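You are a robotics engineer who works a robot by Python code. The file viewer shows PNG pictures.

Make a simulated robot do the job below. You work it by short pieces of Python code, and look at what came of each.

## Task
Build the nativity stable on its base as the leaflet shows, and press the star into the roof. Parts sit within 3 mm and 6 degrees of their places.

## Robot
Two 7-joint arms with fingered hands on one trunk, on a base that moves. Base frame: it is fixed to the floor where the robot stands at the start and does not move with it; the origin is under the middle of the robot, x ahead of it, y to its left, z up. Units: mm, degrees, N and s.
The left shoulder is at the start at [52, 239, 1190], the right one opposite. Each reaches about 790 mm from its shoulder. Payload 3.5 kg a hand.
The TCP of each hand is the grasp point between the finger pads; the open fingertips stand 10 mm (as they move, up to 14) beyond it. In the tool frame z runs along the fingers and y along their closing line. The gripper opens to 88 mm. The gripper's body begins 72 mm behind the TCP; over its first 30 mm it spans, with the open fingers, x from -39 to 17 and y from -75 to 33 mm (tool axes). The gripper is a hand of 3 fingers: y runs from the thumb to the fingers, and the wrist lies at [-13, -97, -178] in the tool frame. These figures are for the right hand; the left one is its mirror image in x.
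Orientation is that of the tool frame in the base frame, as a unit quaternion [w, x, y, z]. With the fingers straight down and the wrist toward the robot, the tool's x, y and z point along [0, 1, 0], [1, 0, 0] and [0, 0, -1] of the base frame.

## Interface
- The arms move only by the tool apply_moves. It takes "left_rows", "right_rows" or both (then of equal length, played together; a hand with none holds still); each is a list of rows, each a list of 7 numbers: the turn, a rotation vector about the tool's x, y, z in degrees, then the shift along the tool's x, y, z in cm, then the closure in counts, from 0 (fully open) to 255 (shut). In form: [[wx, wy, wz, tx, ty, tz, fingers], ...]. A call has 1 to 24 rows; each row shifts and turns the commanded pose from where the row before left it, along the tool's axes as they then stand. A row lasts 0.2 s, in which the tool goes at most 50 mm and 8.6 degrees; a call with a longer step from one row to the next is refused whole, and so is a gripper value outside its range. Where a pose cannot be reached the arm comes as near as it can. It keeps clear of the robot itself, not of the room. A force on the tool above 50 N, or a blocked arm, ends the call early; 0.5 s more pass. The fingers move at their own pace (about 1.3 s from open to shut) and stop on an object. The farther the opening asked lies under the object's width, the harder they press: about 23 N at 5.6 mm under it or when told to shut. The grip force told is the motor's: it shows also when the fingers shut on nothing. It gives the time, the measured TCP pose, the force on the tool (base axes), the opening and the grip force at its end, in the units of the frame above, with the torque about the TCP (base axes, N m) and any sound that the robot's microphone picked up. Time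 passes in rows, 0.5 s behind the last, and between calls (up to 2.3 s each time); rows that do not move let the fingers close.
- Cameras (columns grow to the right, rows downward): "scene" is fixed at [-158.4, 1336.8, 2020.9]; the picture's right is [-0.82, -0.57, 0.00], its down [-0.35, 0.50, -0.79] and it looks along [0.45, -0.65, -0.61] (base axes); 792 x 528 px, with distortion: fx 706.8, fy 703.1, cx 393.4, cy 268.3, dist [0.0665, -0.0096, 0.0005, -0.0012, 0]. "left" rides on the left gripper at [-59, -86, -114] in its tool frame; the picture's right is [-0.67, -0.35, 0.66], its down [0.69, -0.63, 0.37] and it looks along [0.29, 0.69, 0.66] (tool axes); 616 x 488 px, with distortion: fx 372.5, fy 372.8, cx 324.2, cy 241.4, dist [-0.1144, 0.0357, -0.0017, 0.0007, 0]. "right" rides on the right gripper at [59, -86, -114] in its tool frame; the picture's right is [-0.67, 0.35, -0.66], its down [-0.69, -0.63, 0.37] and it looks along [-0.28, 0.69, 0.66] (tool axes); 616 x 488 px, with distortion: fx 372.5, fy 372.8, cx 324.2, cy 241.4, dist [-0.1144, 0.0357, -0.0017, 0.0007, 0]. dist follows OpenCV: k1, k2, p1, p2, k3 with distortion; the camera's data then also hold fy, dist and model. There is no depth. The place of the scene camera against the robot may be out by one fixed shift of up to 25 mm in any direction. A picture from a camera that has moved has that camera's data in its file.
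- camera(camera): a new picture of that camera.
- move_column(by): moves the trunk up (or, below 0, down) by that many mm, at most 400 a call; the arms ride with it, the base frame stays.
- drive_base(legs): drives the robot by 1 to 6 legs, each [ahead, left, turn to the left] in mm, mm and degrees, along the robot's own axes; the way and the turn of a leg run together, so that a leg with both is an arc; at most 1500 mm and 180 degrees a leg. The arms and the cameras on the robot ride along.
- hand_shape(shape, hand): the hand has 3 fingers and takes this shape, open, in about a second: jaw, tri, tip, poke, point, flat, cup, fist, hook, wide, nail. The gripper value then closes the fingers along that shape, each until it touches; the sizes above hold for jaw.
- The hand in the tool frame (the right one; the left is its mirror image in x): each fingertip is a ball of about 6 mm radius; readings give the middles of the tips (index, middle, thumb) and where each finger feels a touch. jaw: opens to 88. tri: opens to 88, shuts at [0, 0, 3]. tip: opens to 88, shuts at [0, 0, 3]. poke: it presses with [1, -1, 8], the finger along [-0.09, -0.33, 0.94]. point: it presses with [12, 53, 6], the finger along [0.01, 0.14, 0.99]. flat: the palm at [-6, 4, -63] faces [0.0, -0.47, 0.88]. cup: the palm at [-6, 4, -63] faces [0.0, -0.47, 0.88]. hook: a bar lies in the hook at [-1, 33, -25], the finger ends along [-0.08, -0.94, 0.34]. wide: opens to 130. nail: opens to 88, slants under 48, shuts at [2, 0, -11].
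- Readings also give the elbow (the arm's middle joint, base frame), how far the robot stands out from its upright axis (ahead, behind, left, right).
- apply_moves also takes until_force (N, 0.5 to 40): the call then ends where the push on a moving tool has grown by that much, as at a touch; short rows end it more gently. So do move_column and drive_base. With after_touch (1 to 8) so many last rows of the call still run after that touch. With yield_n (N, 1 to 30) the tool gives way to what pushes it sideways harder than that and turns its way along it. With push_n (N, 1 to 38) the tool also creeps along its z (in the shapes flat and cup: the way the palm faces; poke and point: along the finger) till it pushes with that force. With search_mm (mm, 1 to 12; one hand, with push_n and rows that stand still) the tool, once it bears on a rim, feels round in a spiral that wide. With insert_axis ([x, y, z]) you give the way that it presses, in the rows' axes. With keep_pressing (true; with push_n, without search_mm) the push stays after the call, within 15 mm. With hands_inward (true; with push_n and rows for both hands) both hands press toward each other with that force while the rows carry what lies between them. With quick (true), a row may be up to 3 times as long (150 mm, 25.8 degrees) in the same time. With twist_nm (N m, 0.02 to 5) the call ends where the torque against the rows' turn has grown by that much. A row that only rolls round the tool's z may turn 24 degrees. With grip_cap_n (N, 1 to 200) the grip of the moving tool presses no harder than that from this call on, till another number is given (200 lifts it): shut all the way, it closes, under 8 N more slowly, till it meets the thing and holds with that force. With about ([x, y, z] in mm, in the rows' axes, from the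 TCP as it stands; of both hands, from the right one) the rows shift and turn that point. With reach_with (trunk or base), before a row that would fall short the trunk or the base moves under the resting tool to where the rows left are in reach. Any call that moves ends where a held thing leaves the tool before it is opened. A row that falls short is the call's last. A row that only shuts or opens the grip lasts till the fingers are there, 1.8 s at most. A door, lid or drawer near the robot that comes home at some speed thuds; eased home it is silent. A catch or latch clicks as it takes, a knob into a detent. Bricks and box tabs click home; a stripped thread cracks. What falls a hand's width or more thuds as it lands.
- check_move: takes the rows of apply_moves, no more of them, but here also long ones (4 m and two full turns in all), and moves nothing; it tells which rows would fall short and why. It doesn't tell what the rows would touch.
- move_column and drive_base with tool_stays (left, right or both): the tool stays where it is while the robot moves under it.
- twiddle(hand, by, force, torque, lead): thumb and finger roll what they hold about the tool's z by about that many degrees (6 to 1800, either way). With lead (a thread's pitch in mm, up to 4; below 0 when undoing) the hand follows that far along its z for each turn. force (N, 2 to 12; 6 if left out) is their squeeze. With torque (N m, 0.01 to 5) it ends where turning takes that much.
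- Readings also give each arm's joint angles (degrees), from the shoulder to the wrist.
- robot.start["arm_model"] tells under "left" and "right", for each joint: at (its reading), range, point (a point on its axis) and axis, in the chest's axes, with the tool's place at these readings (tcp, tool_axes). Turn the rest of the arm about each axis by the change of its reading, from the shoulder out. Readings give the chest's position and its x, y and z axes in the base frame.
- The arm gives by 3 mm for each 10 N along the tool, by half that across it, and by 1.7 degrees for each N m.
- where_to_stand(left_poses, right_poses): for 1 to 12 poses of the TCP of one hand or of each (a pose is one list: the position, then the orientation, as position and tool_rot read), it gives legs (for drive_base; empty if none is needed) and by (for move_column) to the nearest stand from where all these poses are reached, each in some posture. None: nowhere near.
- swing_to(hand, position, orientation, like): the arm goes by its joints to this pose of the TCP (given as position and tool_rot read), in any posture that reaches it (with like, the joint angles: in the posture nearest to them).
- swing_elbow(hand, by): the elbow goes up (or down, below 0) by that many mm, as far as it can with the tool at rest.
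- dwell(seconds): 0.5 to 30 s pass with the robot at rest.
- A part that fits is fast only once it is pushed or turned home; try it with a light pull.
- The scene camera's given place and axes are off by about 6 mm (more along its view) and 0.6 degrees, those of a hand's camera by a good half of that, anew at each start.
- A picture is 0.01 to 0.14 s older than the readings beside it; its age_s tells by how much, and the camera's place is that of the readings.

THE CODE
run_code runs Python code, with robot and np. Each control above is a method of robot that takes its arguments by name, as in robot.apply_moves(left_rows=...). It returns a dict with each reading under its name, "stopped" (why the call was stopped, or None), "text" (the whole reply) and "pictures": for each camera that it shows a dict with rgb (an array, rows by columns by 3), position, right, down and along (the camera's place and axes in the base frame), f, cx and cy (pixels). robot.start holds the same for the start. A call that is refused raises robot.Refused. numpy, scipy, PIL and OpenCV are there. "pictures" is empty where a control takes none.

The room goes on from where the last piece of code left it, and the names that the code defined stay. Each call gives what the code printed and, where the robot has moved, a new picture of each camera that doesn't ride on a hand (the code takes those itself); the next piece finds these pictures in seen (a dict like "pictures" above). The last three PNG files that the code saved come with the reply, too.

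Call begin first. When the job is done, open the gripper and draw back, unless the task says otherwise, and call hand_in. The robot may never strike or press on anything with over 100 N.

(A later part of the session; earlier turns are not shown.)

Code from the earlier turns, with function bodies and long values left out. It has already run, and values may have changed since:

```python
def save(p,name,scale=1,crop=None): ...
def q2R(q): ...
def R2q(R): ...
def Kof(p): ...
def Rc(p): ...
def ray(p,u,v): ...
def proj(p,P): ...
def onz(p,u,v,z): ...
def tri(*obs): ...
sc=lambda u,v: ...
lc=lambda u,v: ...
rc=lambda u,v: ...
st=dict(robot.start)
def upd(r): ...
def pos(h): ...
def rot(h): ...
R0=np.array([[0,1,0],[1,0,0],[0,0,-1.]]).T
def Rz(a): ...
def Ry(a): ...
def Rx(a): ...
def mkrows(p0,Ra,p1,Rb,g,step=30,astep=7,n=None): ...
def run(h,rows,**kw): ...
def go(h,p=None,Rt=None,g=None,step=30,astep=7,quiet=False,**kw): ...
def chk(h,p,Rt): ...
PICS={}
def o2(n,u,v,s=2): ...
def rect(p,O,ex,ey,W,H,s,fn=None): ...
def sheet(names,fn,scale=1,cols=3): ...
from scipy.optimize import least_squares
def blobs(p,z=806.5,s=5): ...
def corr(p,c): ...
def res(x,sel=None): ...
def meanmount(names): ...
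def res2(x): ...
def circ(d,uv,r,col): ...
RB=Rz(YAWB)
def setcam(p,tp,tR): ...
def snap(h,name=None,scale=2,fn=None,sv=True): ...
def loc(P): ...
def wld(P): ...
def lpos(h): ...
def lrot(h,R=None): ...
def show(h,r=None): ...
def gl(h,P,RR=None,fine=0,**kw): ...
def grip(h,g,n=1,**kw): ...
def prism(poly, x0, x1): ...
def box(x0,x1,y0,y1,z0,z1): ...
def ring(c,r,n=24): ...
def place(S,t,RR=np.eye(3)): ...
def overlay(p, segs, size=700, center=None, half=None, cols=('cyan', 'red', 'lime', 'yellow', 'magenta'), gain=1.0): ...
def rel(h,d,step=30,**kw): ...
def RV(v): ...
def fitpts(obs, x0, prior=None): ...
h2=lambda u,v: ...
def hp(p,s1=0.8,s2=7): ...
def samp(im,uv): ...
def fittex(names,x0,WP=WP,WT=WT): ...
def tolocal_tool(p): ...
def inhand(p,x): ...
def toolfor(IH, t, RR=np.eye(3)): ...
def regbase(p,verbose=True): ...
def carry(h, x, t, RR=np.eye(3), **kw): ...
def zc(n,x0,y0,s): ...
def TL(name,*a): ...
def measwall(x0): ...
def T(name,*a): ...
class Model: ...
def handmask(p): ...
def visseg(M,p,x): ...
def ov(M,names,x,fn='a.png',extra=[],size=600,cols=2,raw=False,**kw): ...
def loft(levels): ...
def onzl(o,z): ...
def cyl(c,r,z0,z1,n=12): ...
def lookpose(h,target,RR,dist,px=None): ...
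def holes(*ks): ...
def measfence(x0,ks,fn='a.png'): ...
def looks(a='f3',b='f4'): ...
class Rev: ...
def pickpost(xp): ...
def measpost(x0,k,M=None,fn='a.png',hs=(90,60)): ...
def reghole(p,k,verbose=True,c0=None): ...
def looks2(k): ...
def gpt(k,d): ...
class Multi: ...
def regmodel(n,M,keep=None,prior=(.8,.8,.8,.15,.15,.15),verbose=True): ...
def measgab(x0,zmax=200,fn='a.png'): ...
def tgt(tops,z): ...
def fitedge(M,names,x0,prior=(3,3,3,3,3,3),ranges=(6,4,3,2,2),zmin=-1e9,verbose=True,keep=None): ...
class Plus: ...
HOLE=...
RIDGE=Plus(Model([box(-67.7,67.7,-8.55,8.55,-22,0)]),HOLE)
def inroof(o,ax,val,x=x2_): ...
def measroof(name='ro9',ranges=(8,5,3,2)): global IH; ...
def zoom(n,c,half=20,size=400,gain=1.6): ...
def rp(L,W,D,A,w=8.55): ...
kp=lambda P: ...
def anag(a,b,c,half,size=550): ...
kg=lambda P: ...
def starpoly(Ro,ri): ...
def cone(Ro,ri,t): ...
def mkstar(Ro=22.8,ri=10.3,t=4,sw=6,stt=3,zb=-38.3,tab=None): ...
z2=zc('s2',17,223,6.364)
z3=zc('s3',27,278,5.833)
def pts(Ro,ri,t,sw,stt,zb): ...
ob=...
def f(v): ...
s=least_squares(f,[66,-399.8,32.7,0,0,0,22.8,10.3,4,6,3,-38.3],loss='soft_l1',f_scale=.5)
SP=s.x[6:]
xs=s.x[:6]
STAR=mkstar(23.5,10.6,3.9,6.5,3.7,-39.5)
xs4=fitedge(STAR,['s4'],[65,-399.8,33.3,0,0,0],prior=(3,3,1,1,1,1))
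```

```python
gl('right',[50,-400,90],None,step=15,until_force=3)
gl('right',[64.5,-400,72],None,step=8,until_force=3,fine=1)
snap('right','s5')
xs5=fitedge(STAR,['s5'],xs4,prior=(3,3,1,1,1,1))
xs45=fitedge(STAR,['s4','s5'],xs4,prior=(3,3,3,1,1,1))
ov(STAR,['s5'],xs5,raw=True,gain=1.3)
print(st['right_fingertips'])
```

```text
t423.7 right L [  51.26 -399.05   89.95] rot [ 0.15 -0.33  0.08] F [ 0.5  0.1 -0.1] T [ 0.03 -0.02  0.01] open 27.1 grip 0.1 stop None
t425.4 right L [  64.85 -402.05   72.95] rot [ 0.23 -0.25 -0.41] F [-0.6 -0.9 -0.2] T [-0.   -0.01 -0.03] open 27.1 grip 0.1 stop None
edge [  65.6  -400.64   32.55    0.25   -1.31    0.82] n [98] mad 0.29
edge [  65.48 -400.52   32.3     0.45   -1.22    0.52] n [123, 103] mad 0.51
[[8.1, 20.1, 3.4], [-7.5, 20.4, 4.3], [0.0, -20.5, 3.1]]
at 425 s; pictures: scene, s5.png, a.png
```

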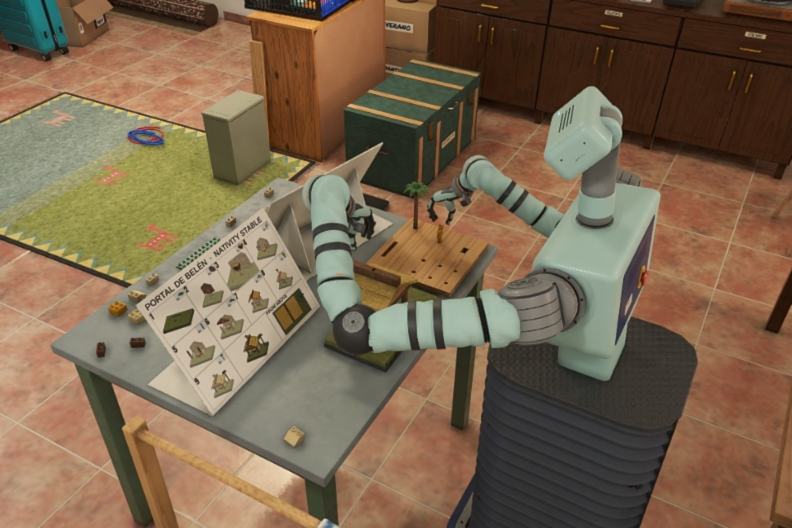

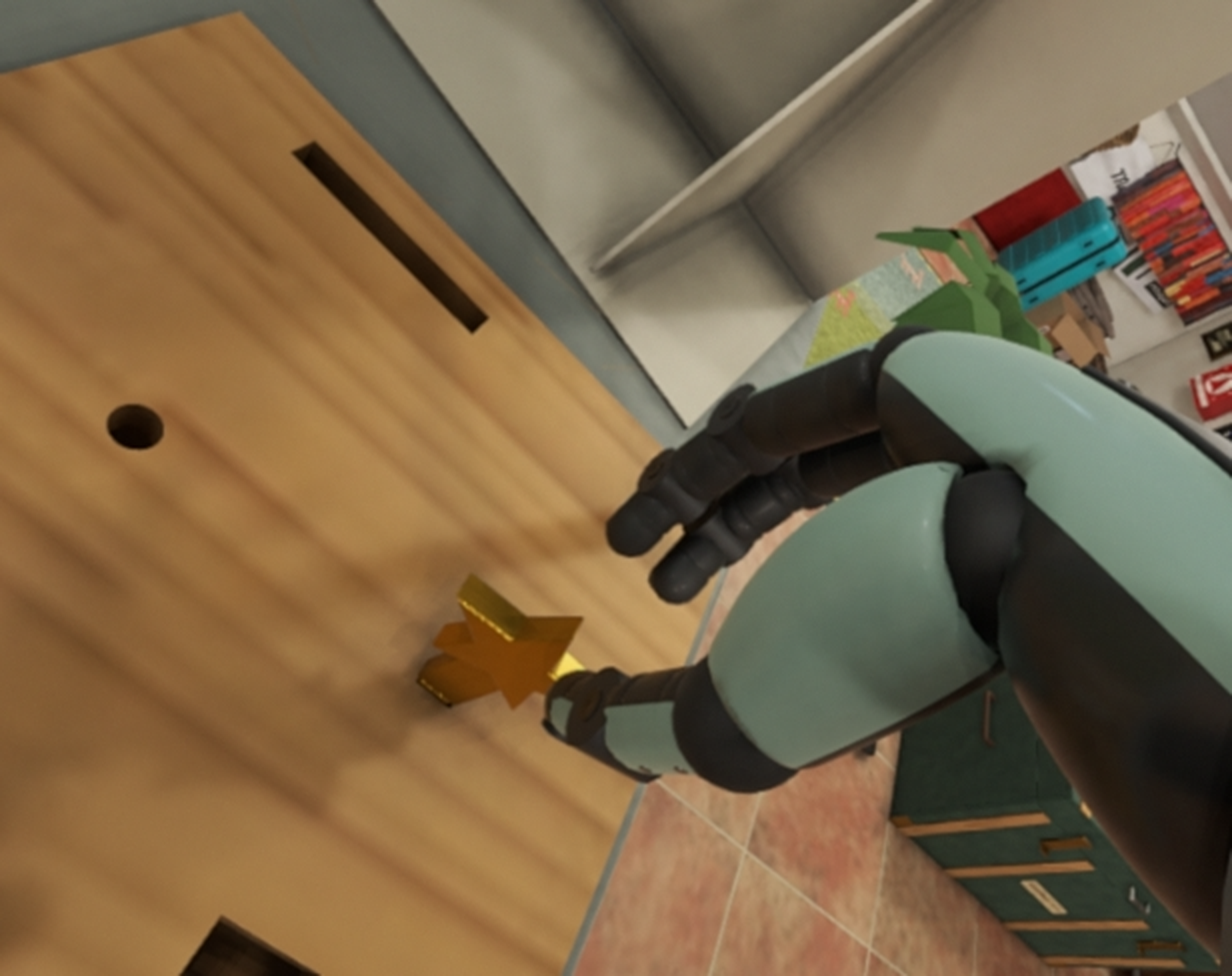

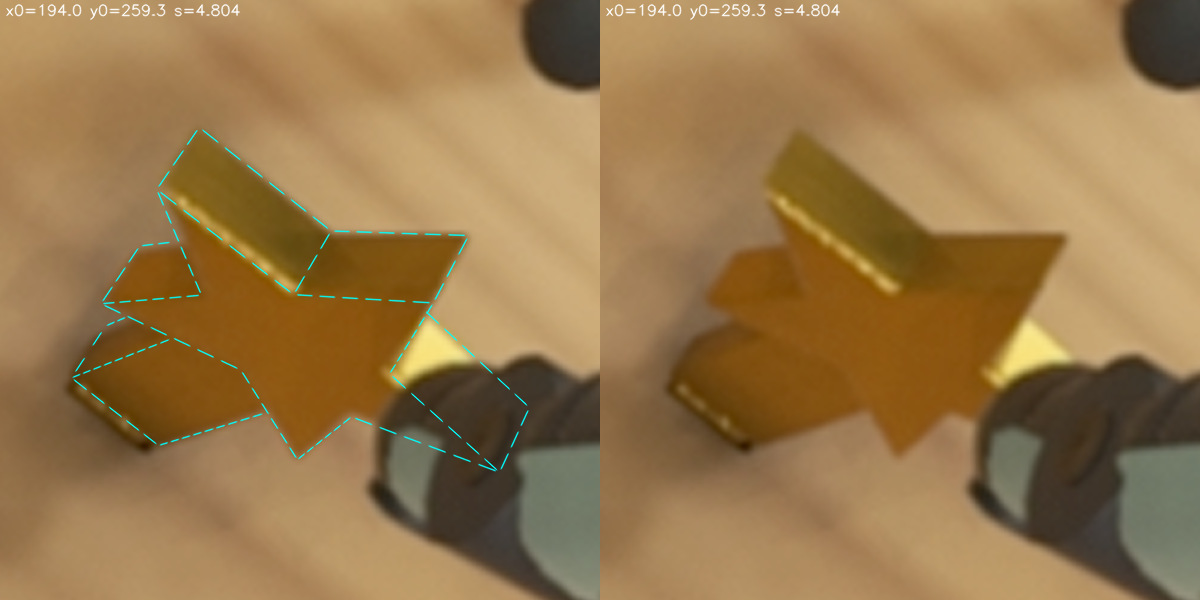

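```python
gl('right',[65.2,-400.4,38.5],None,step=6,until_force=3)
d=np.array([65.2,-400.4,38.5])-lpos('right');print(d)
if np.abs(d).max()>0.8: rel('right',d*0.8,step=1,until_force=3)
snap('right','s6')
xs6=fitedge(STAR,['s6'],xs45,prior=(2,2,1,1,1,1))
print(xs6[:3]-lpos('right'))
```

```text
t427.2 right L [  65.05 -399.76   37.35] rot [-0.06  0.41  0.08] F [-0.3 -0.1 -0.4] T [-0.03  0.01 -0.01] open 27.1 grip 0.1 stop None
[ 0.15 -0.64  1.15]
t427.7 right L [  65.3  -399.18   38.85] rot [-0.06  0.41  0.08] F [-0.1 -0.2 -0.5] T [-0.03  0.03  0.01] open 27.1 grip 0.2 stop None
edge [  66.36 -400.68   32.05    0.09   -0.89    0.43] n [104] mad 0.5
[ 1.06 -1.5  -6.8 ]
at 428 s; pictures: scene, s6.png
```

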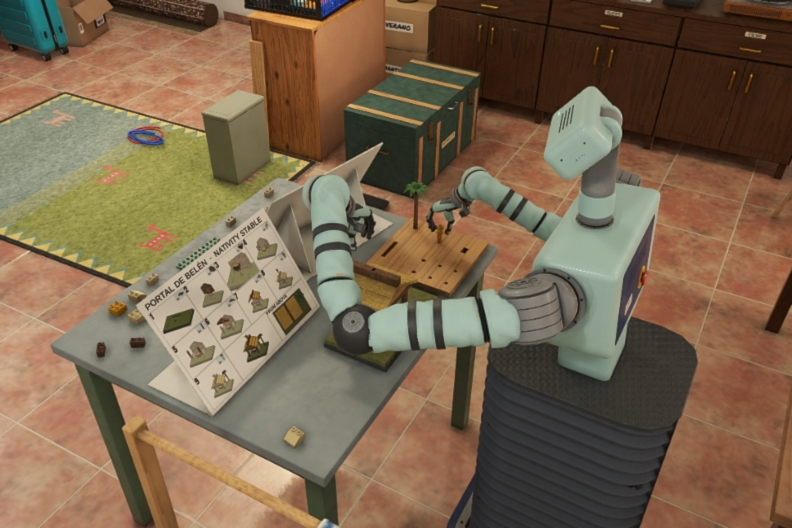

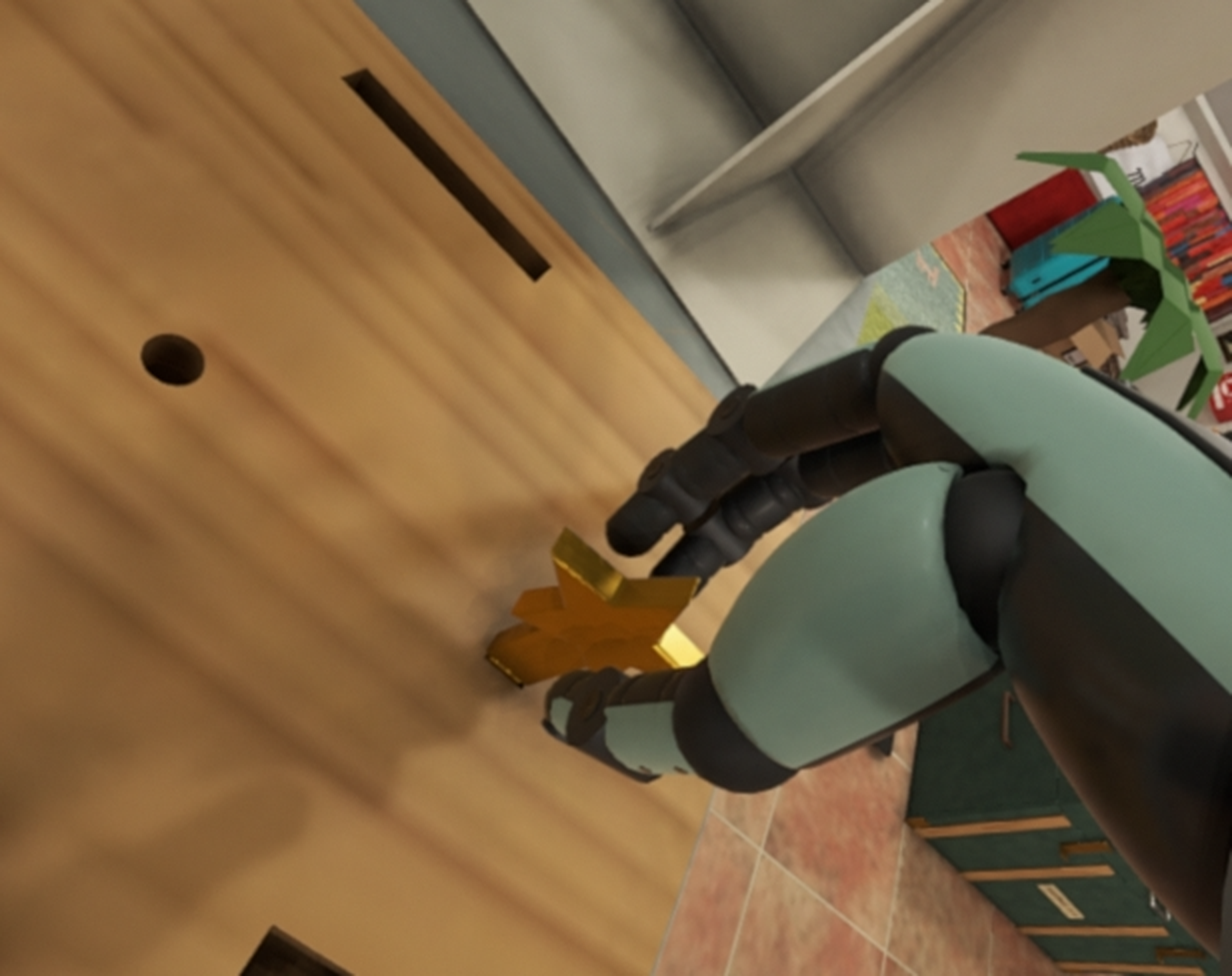

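```python
rel('right',[0.5,-1.2,-0.7],step=1)
grip('right',255,n=5,grip_cap_n=22)
snap('right','s7',sv=False)
xs7=fitedge(STAR,['s7'],xs6,prior=(2,2,1,2,2,2))
r=rel('right',[0,0,22],step=2.5,until_force=10)
snap('right','s8')
xs8=fitedge(STAR,['s8'],xs7+[0,0,22,0,0,0],prior=(2,2,1,2,2,2))
print(inhand(PICS['s7'],xs7)[0],inhand(PICS['s8'],xs8)[0])
ov(STAR,['s8'],xs8,raw=True,gain=1.3,half=90)
```

```text
t428.5 right L [  65.38 -401.7    38.55] rot [-0.06  0.41  0.08] F [-0.1 -0.1  0.2] T [-0.03 -0.04  0.  ] open 27.1 grip 0.0 stop None
t430.5 right L [  65.47 -401.91   38.35] rot [-0.06  0.41  0.08] F [ 0.2  0.1 -0.2] T [-0.02 -0.05  0.  ] open 0.2 grip 22.0 stop None
    {'left_mean force': [-0.01, 0.17, -0.03], 'right_mean force': [-0.08, -0.27, -0.21], 'right_touch': [[9.1, 5.0, 3.6], [-8.1, 3.1, 4.0], [0.1, -4.7, 2.8]]}
    tips [[8.7, 7.3, 2.8], [-8.0, 6.3, 4.0], [0.1, -8.7, 2.6]]
edge [  66.14 -401.02   32.03    0.66    0.18   -1.4 ] n [102] mad 0.53
t432.7 right L [  65.18 -399.47   60.65] rot [-0.06  0.41  0.08] F [-0.3 -1.  -1. ] T [ 0.01  0.01 -0.01] open 0.2 grip 21.9 stop None
    {'right_touch': [[7.4, 4.5, 4.2], [-6.3, 1.8, 4.1], [1.4, -4.7, 3.3]]}
edge [  66.64 -399.83   54.49    0.78    2.89   -3.4 ] n [78] mad 0.57
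[0.86 0.22 6.38] [-0.27  1.46  6.34]
at 433 s; pictures: scene, s8.png, a.png
```

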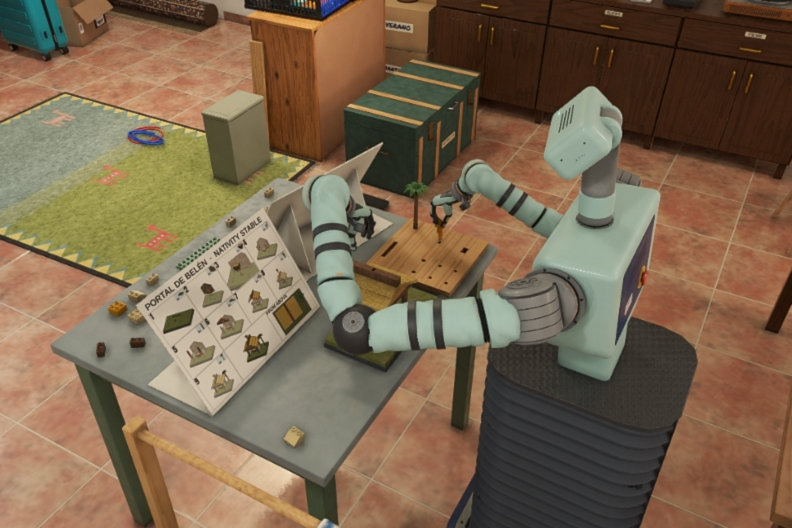

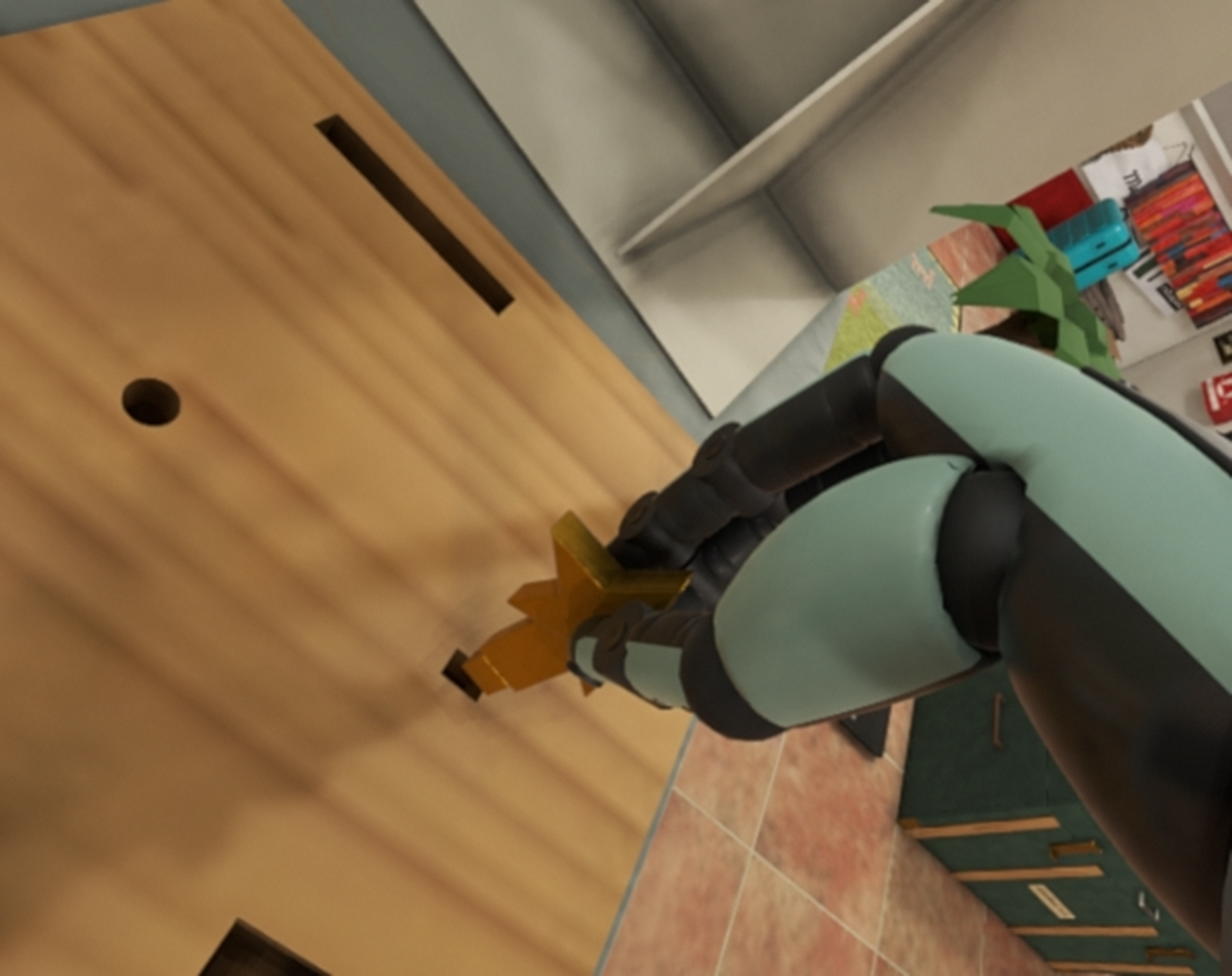

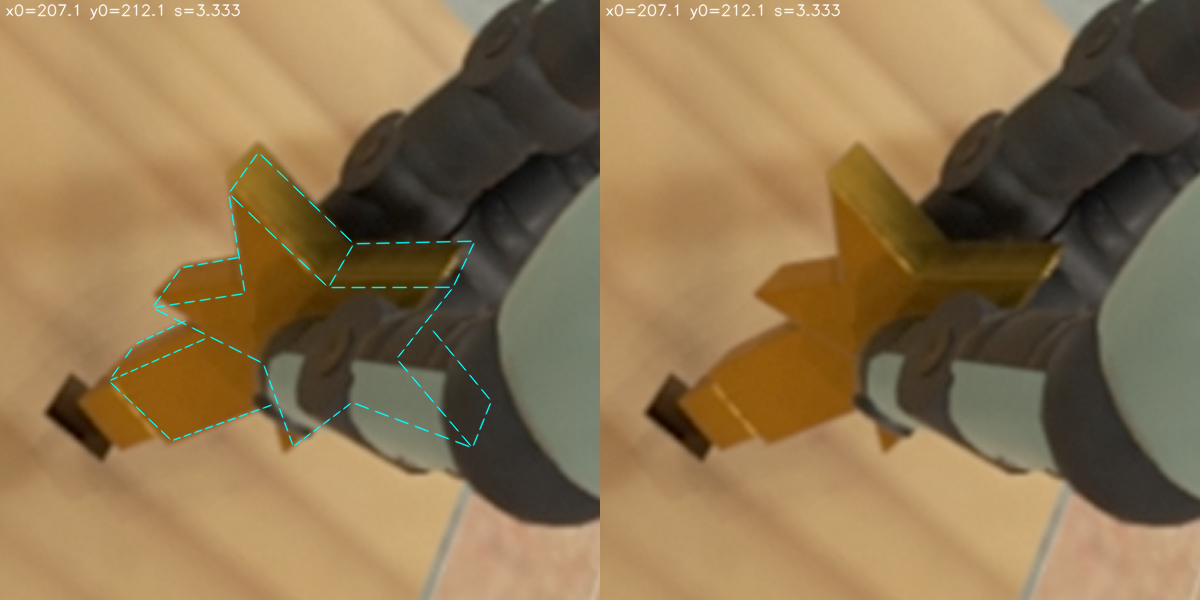

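```python
r=upd(robot.dwell(seconds=2));print(r.get('right_touch'),r['right_fingertips'],r['right_opening'])
snap('right','s9',sv=False)
sheet([zoom(n,(290,305),70,550,1.4) for n in('s7','s8','s9')],'a.png',1,3)
# left camera to look at the star
for RRc in (Rz(-90),Rz(-90)@Ry(-20),Rz(-75)@Ry(-30)):
    P=lookpose('left',[64,-400,50],RRc,330);chk('left',wld(P),RB@RRc@R0)
```

```text
[[4.9, 3.7, 2.8], [-6.5, 3.5, 4.3], [0.4, -3.9, 3.2]] [[4.4, 8.3, 3.8], [-7.2, 6.5, 4.1], [0.5, -7.5, 1.5]] 0.2
cam [  64.49 -203.83  315.36] tcp [ 124.86 -291.43  201.82] dir [-0.   -0.59 -0.8 ]
left hand would fall short: row 16, 17, 18, 19, 20 (row 16: the arm is stretched; short by 17.0 mm and 0.0 degrees; no clear posture reaches the last pose from here; it does with the base 71.0 mm ahead and -71.0 to the left and the trunk moved by -150.0; with reach_with the robot looks for a place from which the rows are in reach)
left fingertips at the last pose, as now bent (base frame): [[700.0, -33.0, 1005.0], [715.0, -33.0, 1005.0], [702.0, 16.0, 1006.0]]
cam [  64.49 -124.9   232.26] tcp [ 124.86 -246.05  155.54] dir [-0.   -0.83 -0.55]
left hand would fall short: row 19, 20 (row 19: the arm is stretched; short by 15.0 mm and 1.0 degrees; the last pose is in reach with the trunk moved by -50.0 mm; with reach_with the robot looks for a place from which the rows are in reach)
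left fingertips at the last pose, as now bent (base frame): [[696.0, 13.0, 967.0], [711.0, 13.0, 968.0], [699.0, 59.0, 952.0]]
cam [ -13.83 -107.61  181.72] tcp [  78.81 -220.11  127.2 ] dir [ 0.24 -0.89 -0.4 ]
every row is in reach
left fingertips at the last pose, as now bent (base frame): [[653.0, 35.0, 943.0], [668.0, 39.0, 944.0], [645.0, 78.0, 919.0]]
at 435 s; pictures: scene, a.png
```

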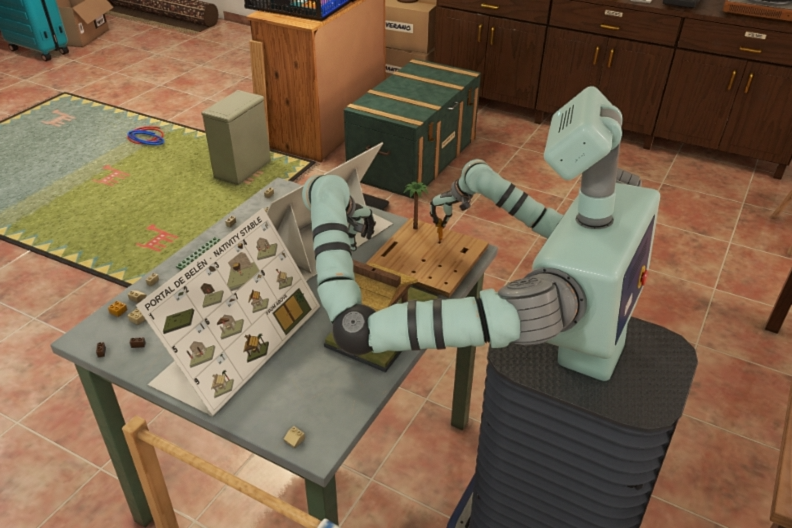

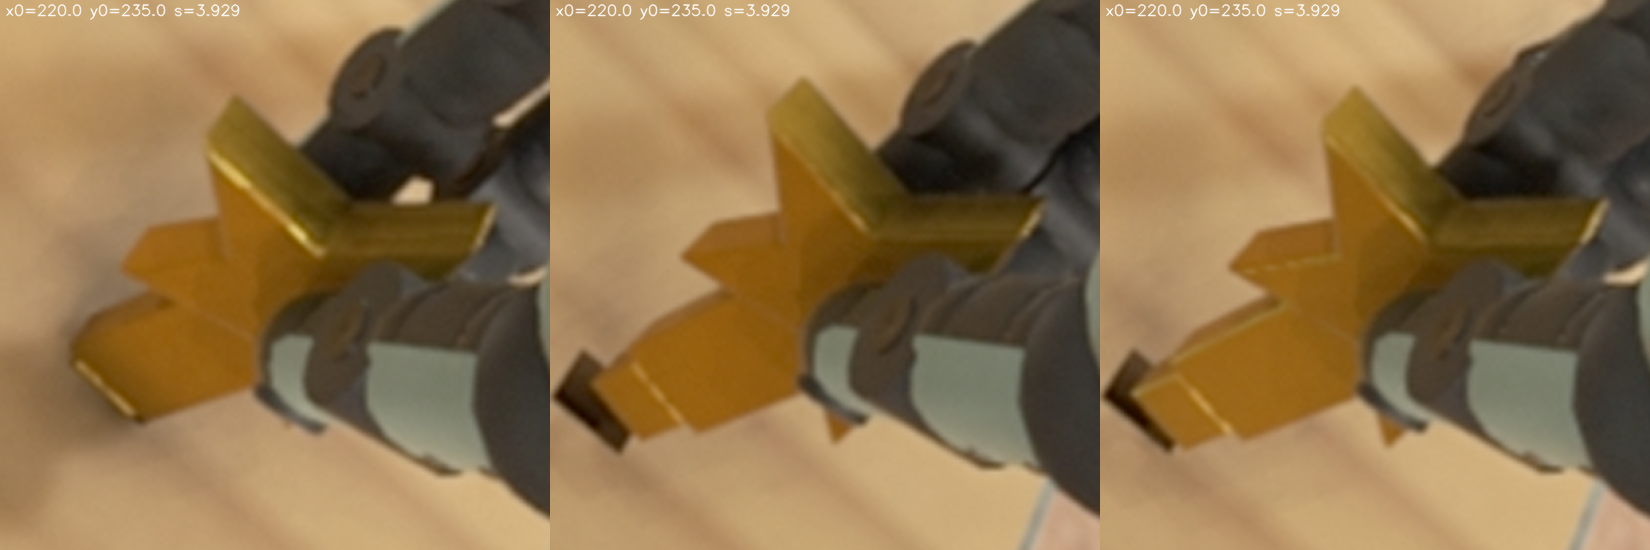

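```python
grip('right',255,n=3,grip_cap_n=12)
snap('right','s10',sv=False)
r=upd(robot.dwell(seconds=3));print(r.get('right_touch'),r['right_fingertips'],r['right_opening'])
snap('right','s11',sv=False)
r=upd(robot.dwell(seconds=3));print(r.get('right_touch'),r['right_fingertips'],r['right_opening'])
snap('right','s12',sv=False)
sheet([zoom(n,(290,305),70,550,1.4) for n in('s10','s11','s12')],'a.png',1,3)
```

```text
t435.7 right L [  65.18 -399.47   60.55] rot [-0.06  0.41  0.08] F [0.  0.2 0.5] T [ 0.01  0.01 -0.01] open 1.0 grip 12.8 stop None
    {'left_mean force': [-0.3, 0.11, -0.08], 'right_mean force': [-0.05, 0.06, 0.01], 'right_touch': [[7.2, 4.2, 3.1], [-7.1, 2.5, 4.0], [0.1, -6.3, 3.3]]}
    tips [[7.2, 7.8, 2.4], [-8.1, 5.6, 4.1], [-0.3, -8.2, 3.1]]
[[8.0, 4.0, 2.9], [-8.3, 1.9, 3.8], [0.5, -4.7, 2.9]] [[7.2, 7.8, 2.4], [-8.1, 5.6, 4.1], [-0.2, -9.6, 3.1]] 0.7
[[7.8, 4.1, 2.9], [-7.6, 2.1, 4.1], [0.2, -4.9, 3.4]] [[7.2, 7.8, 2.4], [-8.1, 5.6, 4.1], [-0.2, -9.6, 3.1]] 0.7
at 442 s; pictures: scene, a.png
```

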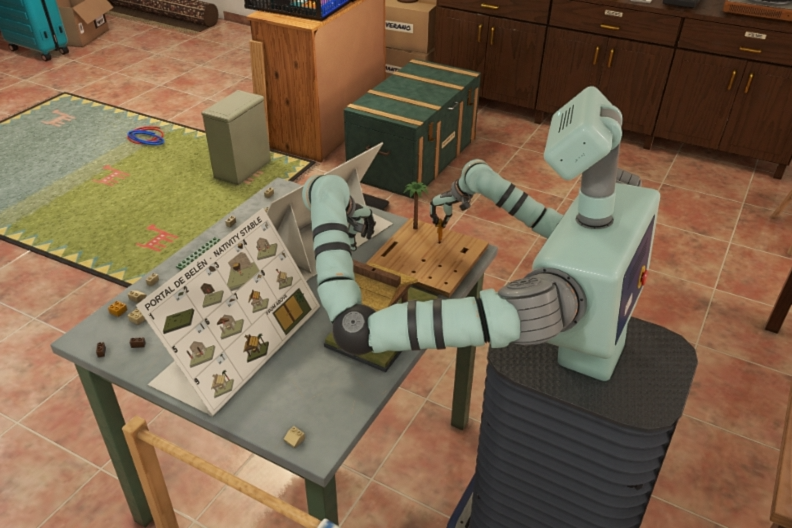

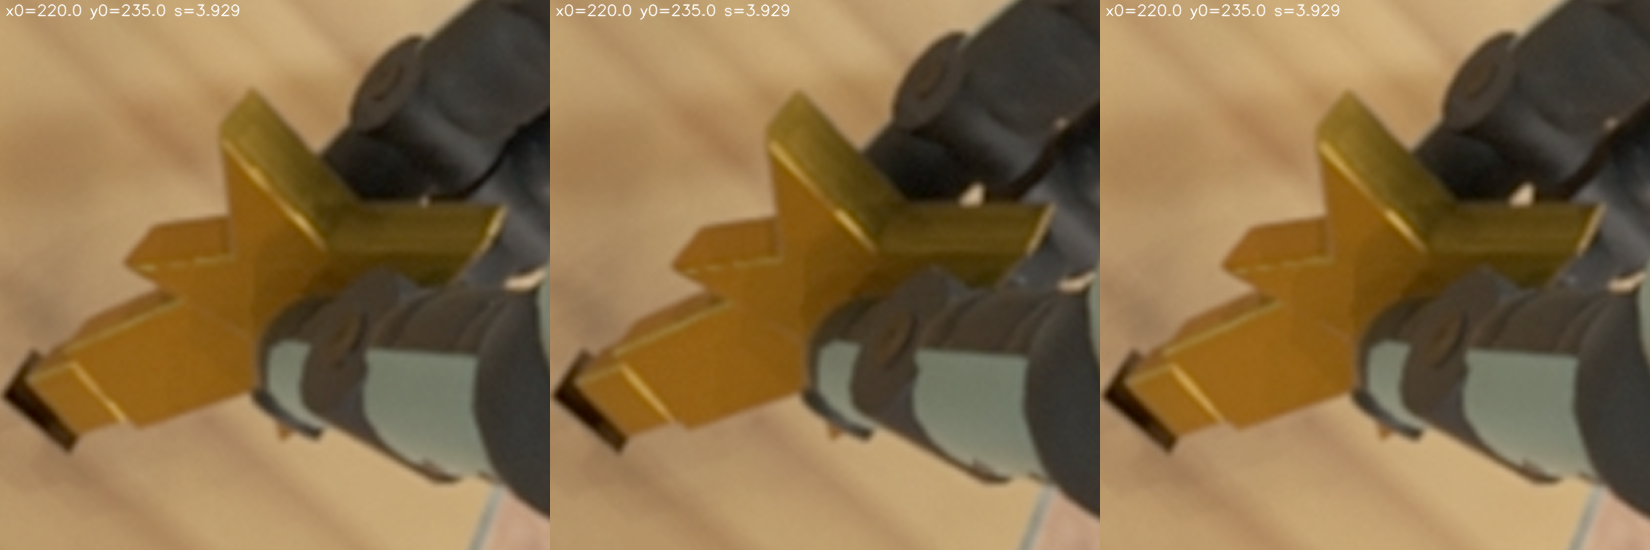

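```python
gl('right',[45,-400,100],None,step=10)
gl('right',[40,-300,260],None,step=20)
for RRc in (Rz(-95)@Ry(-45),Rz(-80)@Ry(-45),Rz(-110)@Ry(-40)):
    P=lookpose('left',[50,0,185],RRc,235,px=(470,230));chk('left',wld(P),RB@RRc@R0)
snap('right','s13',sv=False)
sheet([zoom(n,(290,305),70,550,1.4) for n in('s12','s13')],'a.png',1,2)
```

```text
t443.0 right L [  45.36 -401.14  100.75] rot [ 0.32 -0.18  0.08] F [-0.9 -0.1  0.2] T [-0.02  0.01  0.  ] open 0.1 grip 12.1 stop None
    {'right_touch': [[7.8, 4.0, 2.7], [-4.6, 2.2, 4.2], [1.2, -5.4, 2.5]]}
t445.5 right L [  39.06 -300.4   259.55] rot [-0.56  0.11  0.  ] F [ 0.1 -0.  -1.1] T [ 0.01  0.03 -0.01] open 0.2 grip 11.9 stop None
    {'right_touch': [[6.4, 4.7, 2.1], [-4.7, 2.0, 4.4], [1.2, -4.0, 3.2]]}
cam [ 70.15 228.53 235.94] tcp [117.9   81.58 217.6 ] dir [-0.09 -0.97 -0.22]
every row is in reach
left fingertips at the last pose, as now bent (base frame): [[658.0, 343.0, 1038.0], [673.0, 343.0, 1039.0], [665.0, 379.0, 1004.0]]
cam [ 10.32 225.96 235.94] tcp [ 94.47  96.37 217.6 ] dir [ 0.17 -0.96 -0.22]
every row is in reach
left fingertips at the last pose, as now bent (base frame): [[639.0, 355.0, 1038.0], [653.0, 358.0, 1039.0], [636.0, 391.0, 1004.0]]
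cam [126.8  210.53 255.74] tcp [135.61  58.24 225.08] dir [-0.33 -0.9  -0.3 ]
left hand would fall short: row 19, 20 (row 19: the arm is stretched; short by 6.0 mm and 2.0 degrees; the last pose is in reach with the trunk moved by -150.0 mm; with reach_with the robot looks for a place from which the rows are in reach)
left fingertips at the last pose, as now bent (base frame): [[673.0, 323.0, 1044.0], [687.0, 318.0, 1045.0], [690.0, 358.0, 1014.0]]
at 445 s; pictures: scene, a.png
```

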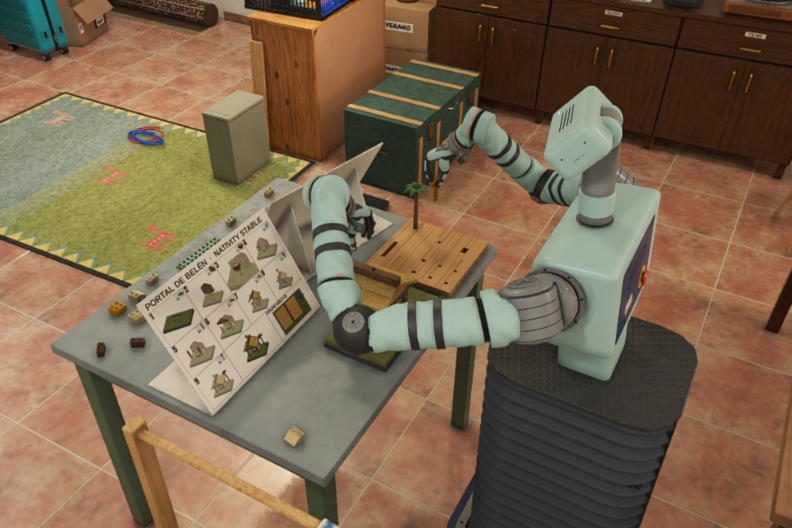

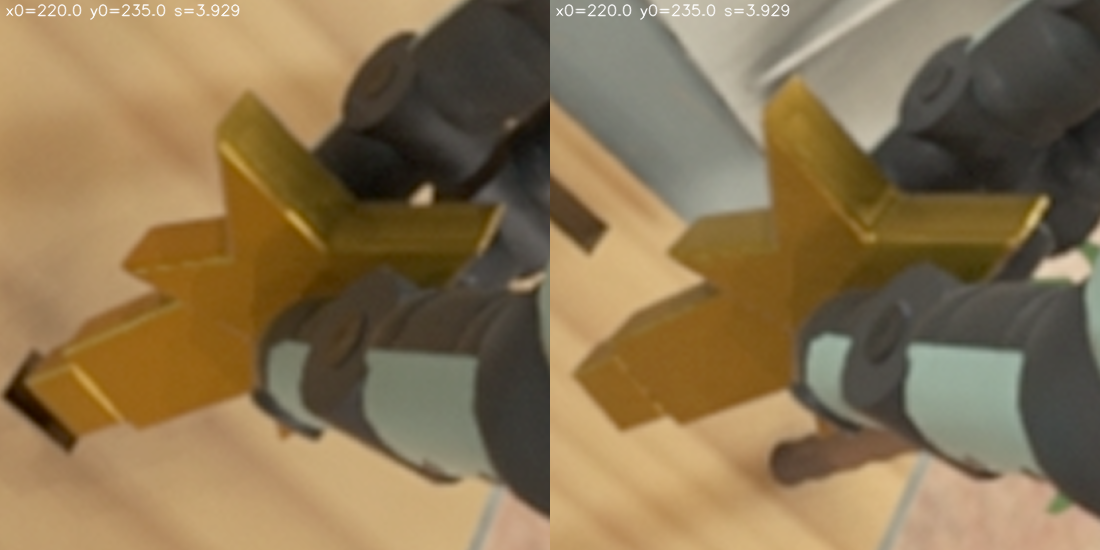

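```python
RRl=Rz(-90)@Ry(-45)
gl('left',[100,130,270],Rz(-90)@Ry(-25),step=20)
gl('left',[108,105,222],RRl,step=15,until_force=4)
gl('right',[50,-100,270],None,step=20)
gl('right',[50,0,255],None,step=12,until_force=3)
snap('right','f3');snap('left','f4')
```

```text
t446.9 left L [ 99.86 129.52 270.85] rot [-19.91 -19.8  -88.38] F [ 0.3  0.5 -0.1] T [-0.03  0.   -0.02] open 37.1 grip 0.0 stop None
    {'right_touch': [[8.4, 3.6, 2.4], [-4.5, 2.4, 4.3], [0.8, -4.6, 3.2]]}
t449.6 left L [109.33 104.8  224.25] rot [-35.12 -34.81 -85.17] F [-0.4 -0.2 -0.3] T [ 0.    0.04 -0.01] open 37.1 grip 0.0 stop None
    {'right_touch': [[9.4, 6.1, 4.8], [-6.3, 2.1, 4.0], [1.9, -4.5, 2.7]]}
t452.8 right L [  50.69 -100.85  268.25] rot [-0.18 -0.32 -0.08] F [ 0.4 -0.6  0.1] T [0.01 0.04 0.01] open 1.1 grip 11.7 stop None
    {'right_touch': [[9.2, 5.1, 2.3], [-7.8, 2.2, 3.4], [0.0, -4.5, 3.6]]}
t457.5 right L [ 49.32   1.16 256.85] rot [ 0.17  0.15 -0.08] F [-0.5  0.4 -0.7] T [ 0.06  0.01 -0.02] open 0.9 grip 11.6 stop None
    {'right_touch': [[6.8, 4.1, 3.1], [-6.5, 2.9, 4.1], [-0.1, -5.4, 2.8]]}
at 458 s; pictures: scene, f3.png, f4.png
```

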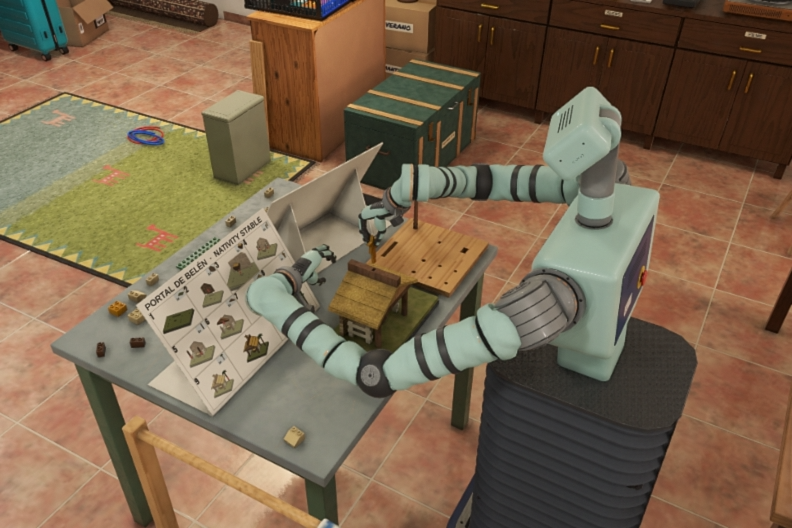

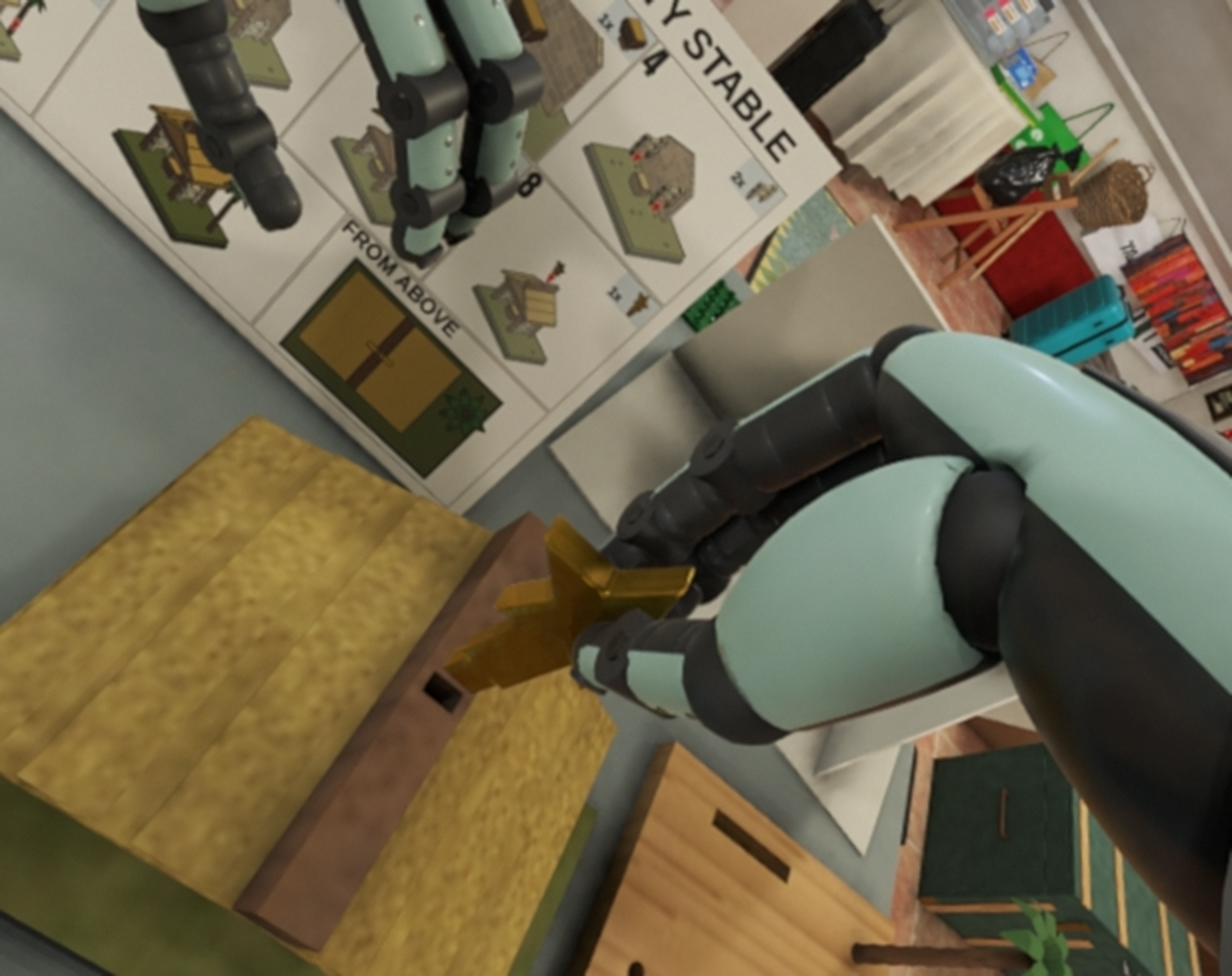

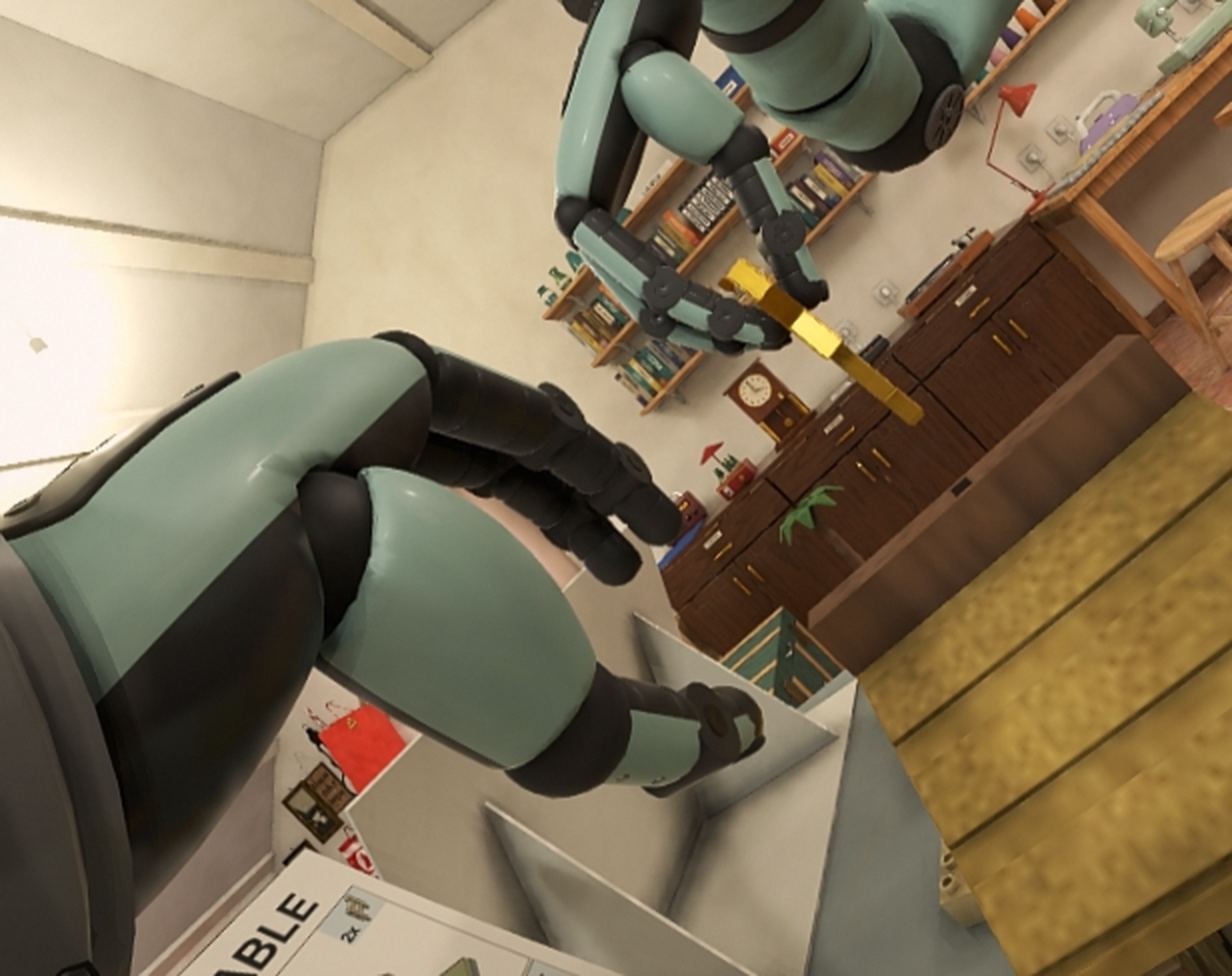

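```python
XR=np.array([50,0,172.5,0,0,0.])
print(HOLE)
def regridge(n,verbose=True):
    x=fitedge(RIDGE,[n],XR,prior=(2,2,2,.4,.4,.6),verbose=verbose)
    p=PICS[n];Rm=RV(x[3:]);Rw=RB@Rm.T@RB.T
    tp=wld(XR[:3]+Rm.T@(loc(p['tp'])-x[:3]));setcam(p,tp,Rw@p['tR'])
    return x
print(lpos('right'))
regridge('f3');regridge('f4');print(loc(PICS['f3']['tp']))
ims=[overlay(n,[visseg(RIDGE,n,XR)],center=[50,0,200],half=h,size=700,gain=1.5,cols=c) for c in(('cyan',),()) for n,h in(('f3',50),('f4',60))]
sheet(ims,'a.png',1,2)
```

```text
[[[-3.6 -5.7  0. ]
  [ 3.6 -5.7  0. ]]

 [[ 3.6 -5.7  0. ]
  [ 3.6  5.7  0. ]]

 [[ 3.6  5.7  0. ]
  [-3.6  5.7  0. ]]

 [[-3.6  5.7  0. ]
  [-3.6 -5.7  0. ]]]
[ 49.32   1.16 256.85]
edge [ 48.39   0.36 174.72   0.31   0.07   0.18] n [209] mad 0.27
edge [ 48.64   2.67 174.41  -0.12  -0.11  -0.04] n [217] mad 0.36
[ 51.16   1.52 254.3 ]
at 458 s; pictures: a.png
```

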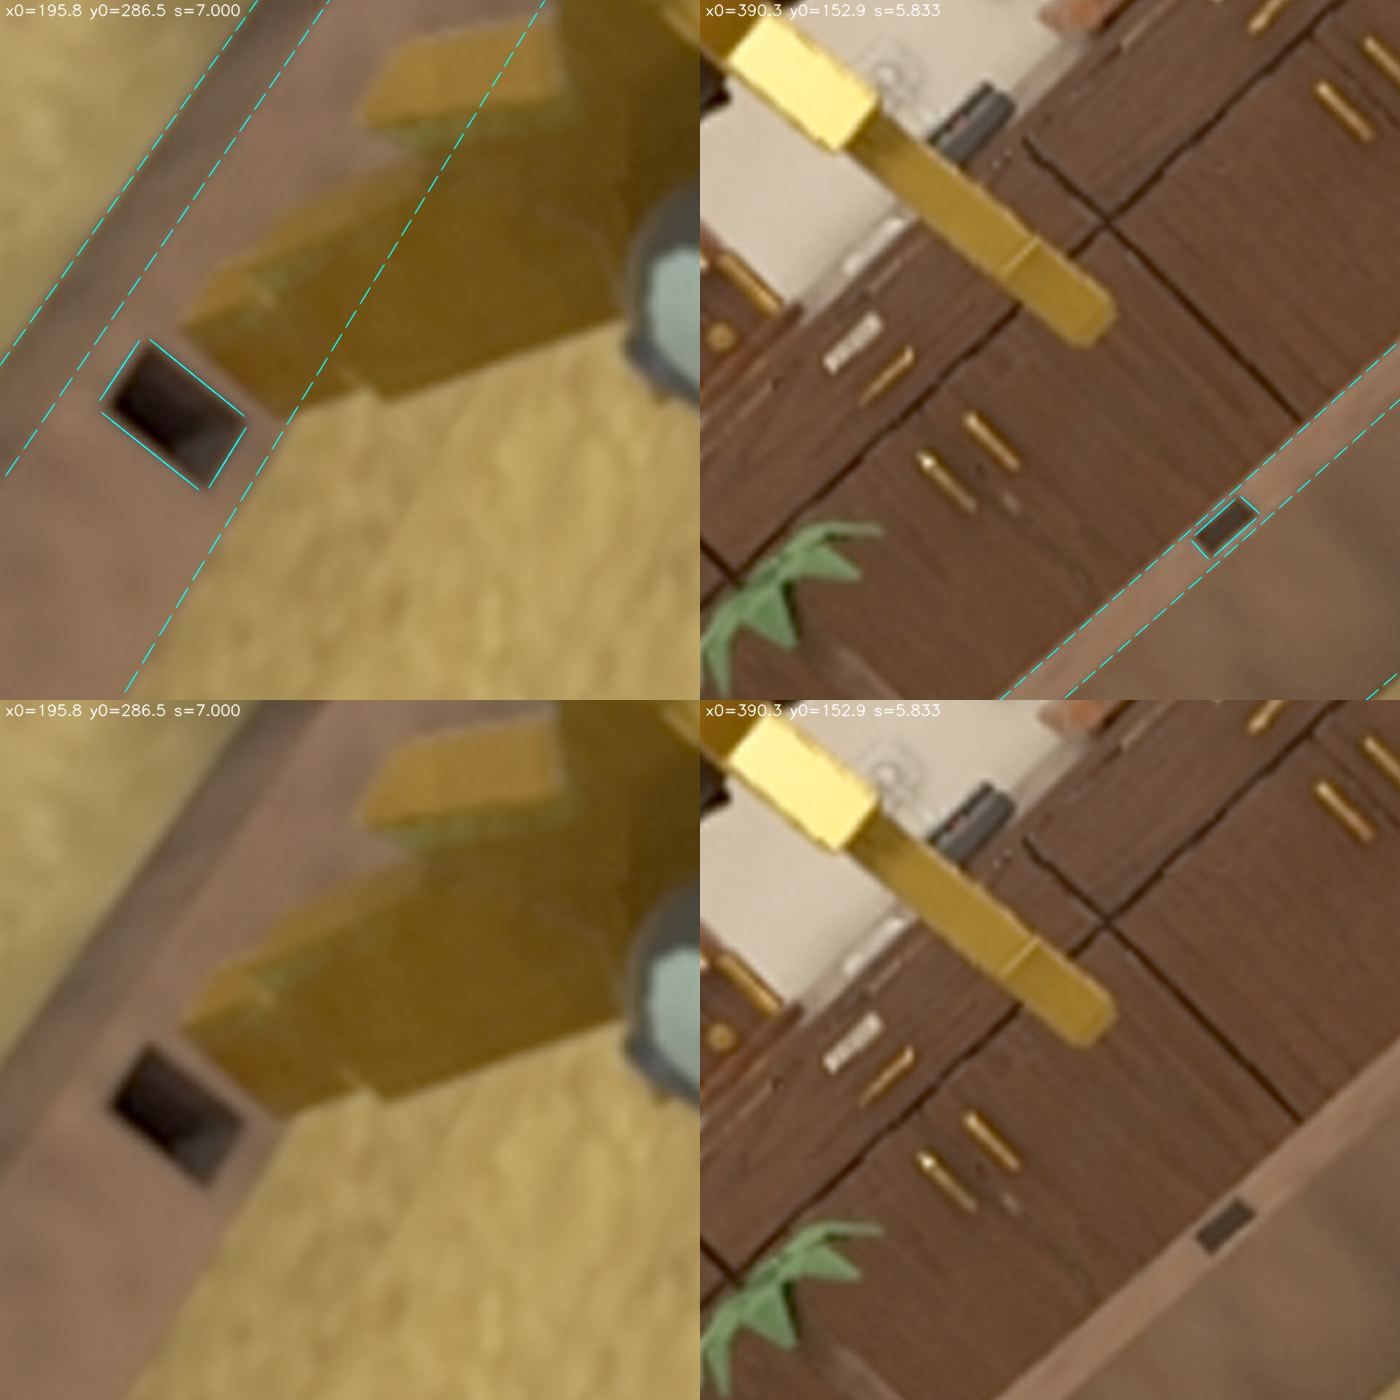

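```python
STAR=mkstar(23.5,10.6,3.9,6.6,3.6,-39.5,tab=(3.35,5.4,-52))
def measstar(x0,fn='a.png',hs=(75,65),ranges=(8,5,3,2,2)):
    x=fitedge(STAR,['f3','f4'],x0,prior=(3,3,2,4,4,6),ranges=ranges)
    print('tab',x[:3]+RV(x[3:])@[0,0,-52],'tcp',loc(PICS['f3']['tp']))
    c=x[:3]+[0,0,-25]
    sheet([overlay(n,[visseg(STAR,n,x),place(HOLE,XR[:3],np.eye(3))],center=c,half=hh,gain=1.5,cols=cc) for cc in (('cyan','red'),()) for n,hh in zip(('f3','f4'),hs)],fn,1,2)
    return x
xs=measstar([51,2,248,0,6,-8])
xs=measstar(xs)
```

```text
edge [ 49.46   4.47 250.3    3.69   5.31   0.06] n [95, 88] mad 0.58
tab [ 44.64   7.81 198.63] tcp [ 51.16   1.52 254.3 ]
edge [ 49.36   4.53 250.58   3.92   5.5    0.7 ] n [93, 137] mad 0.61
tab [ 44.36   8.06 198.94] tcp [ 51.16   1.52 254.3 ]
at 458 s; pictures: a.png
```

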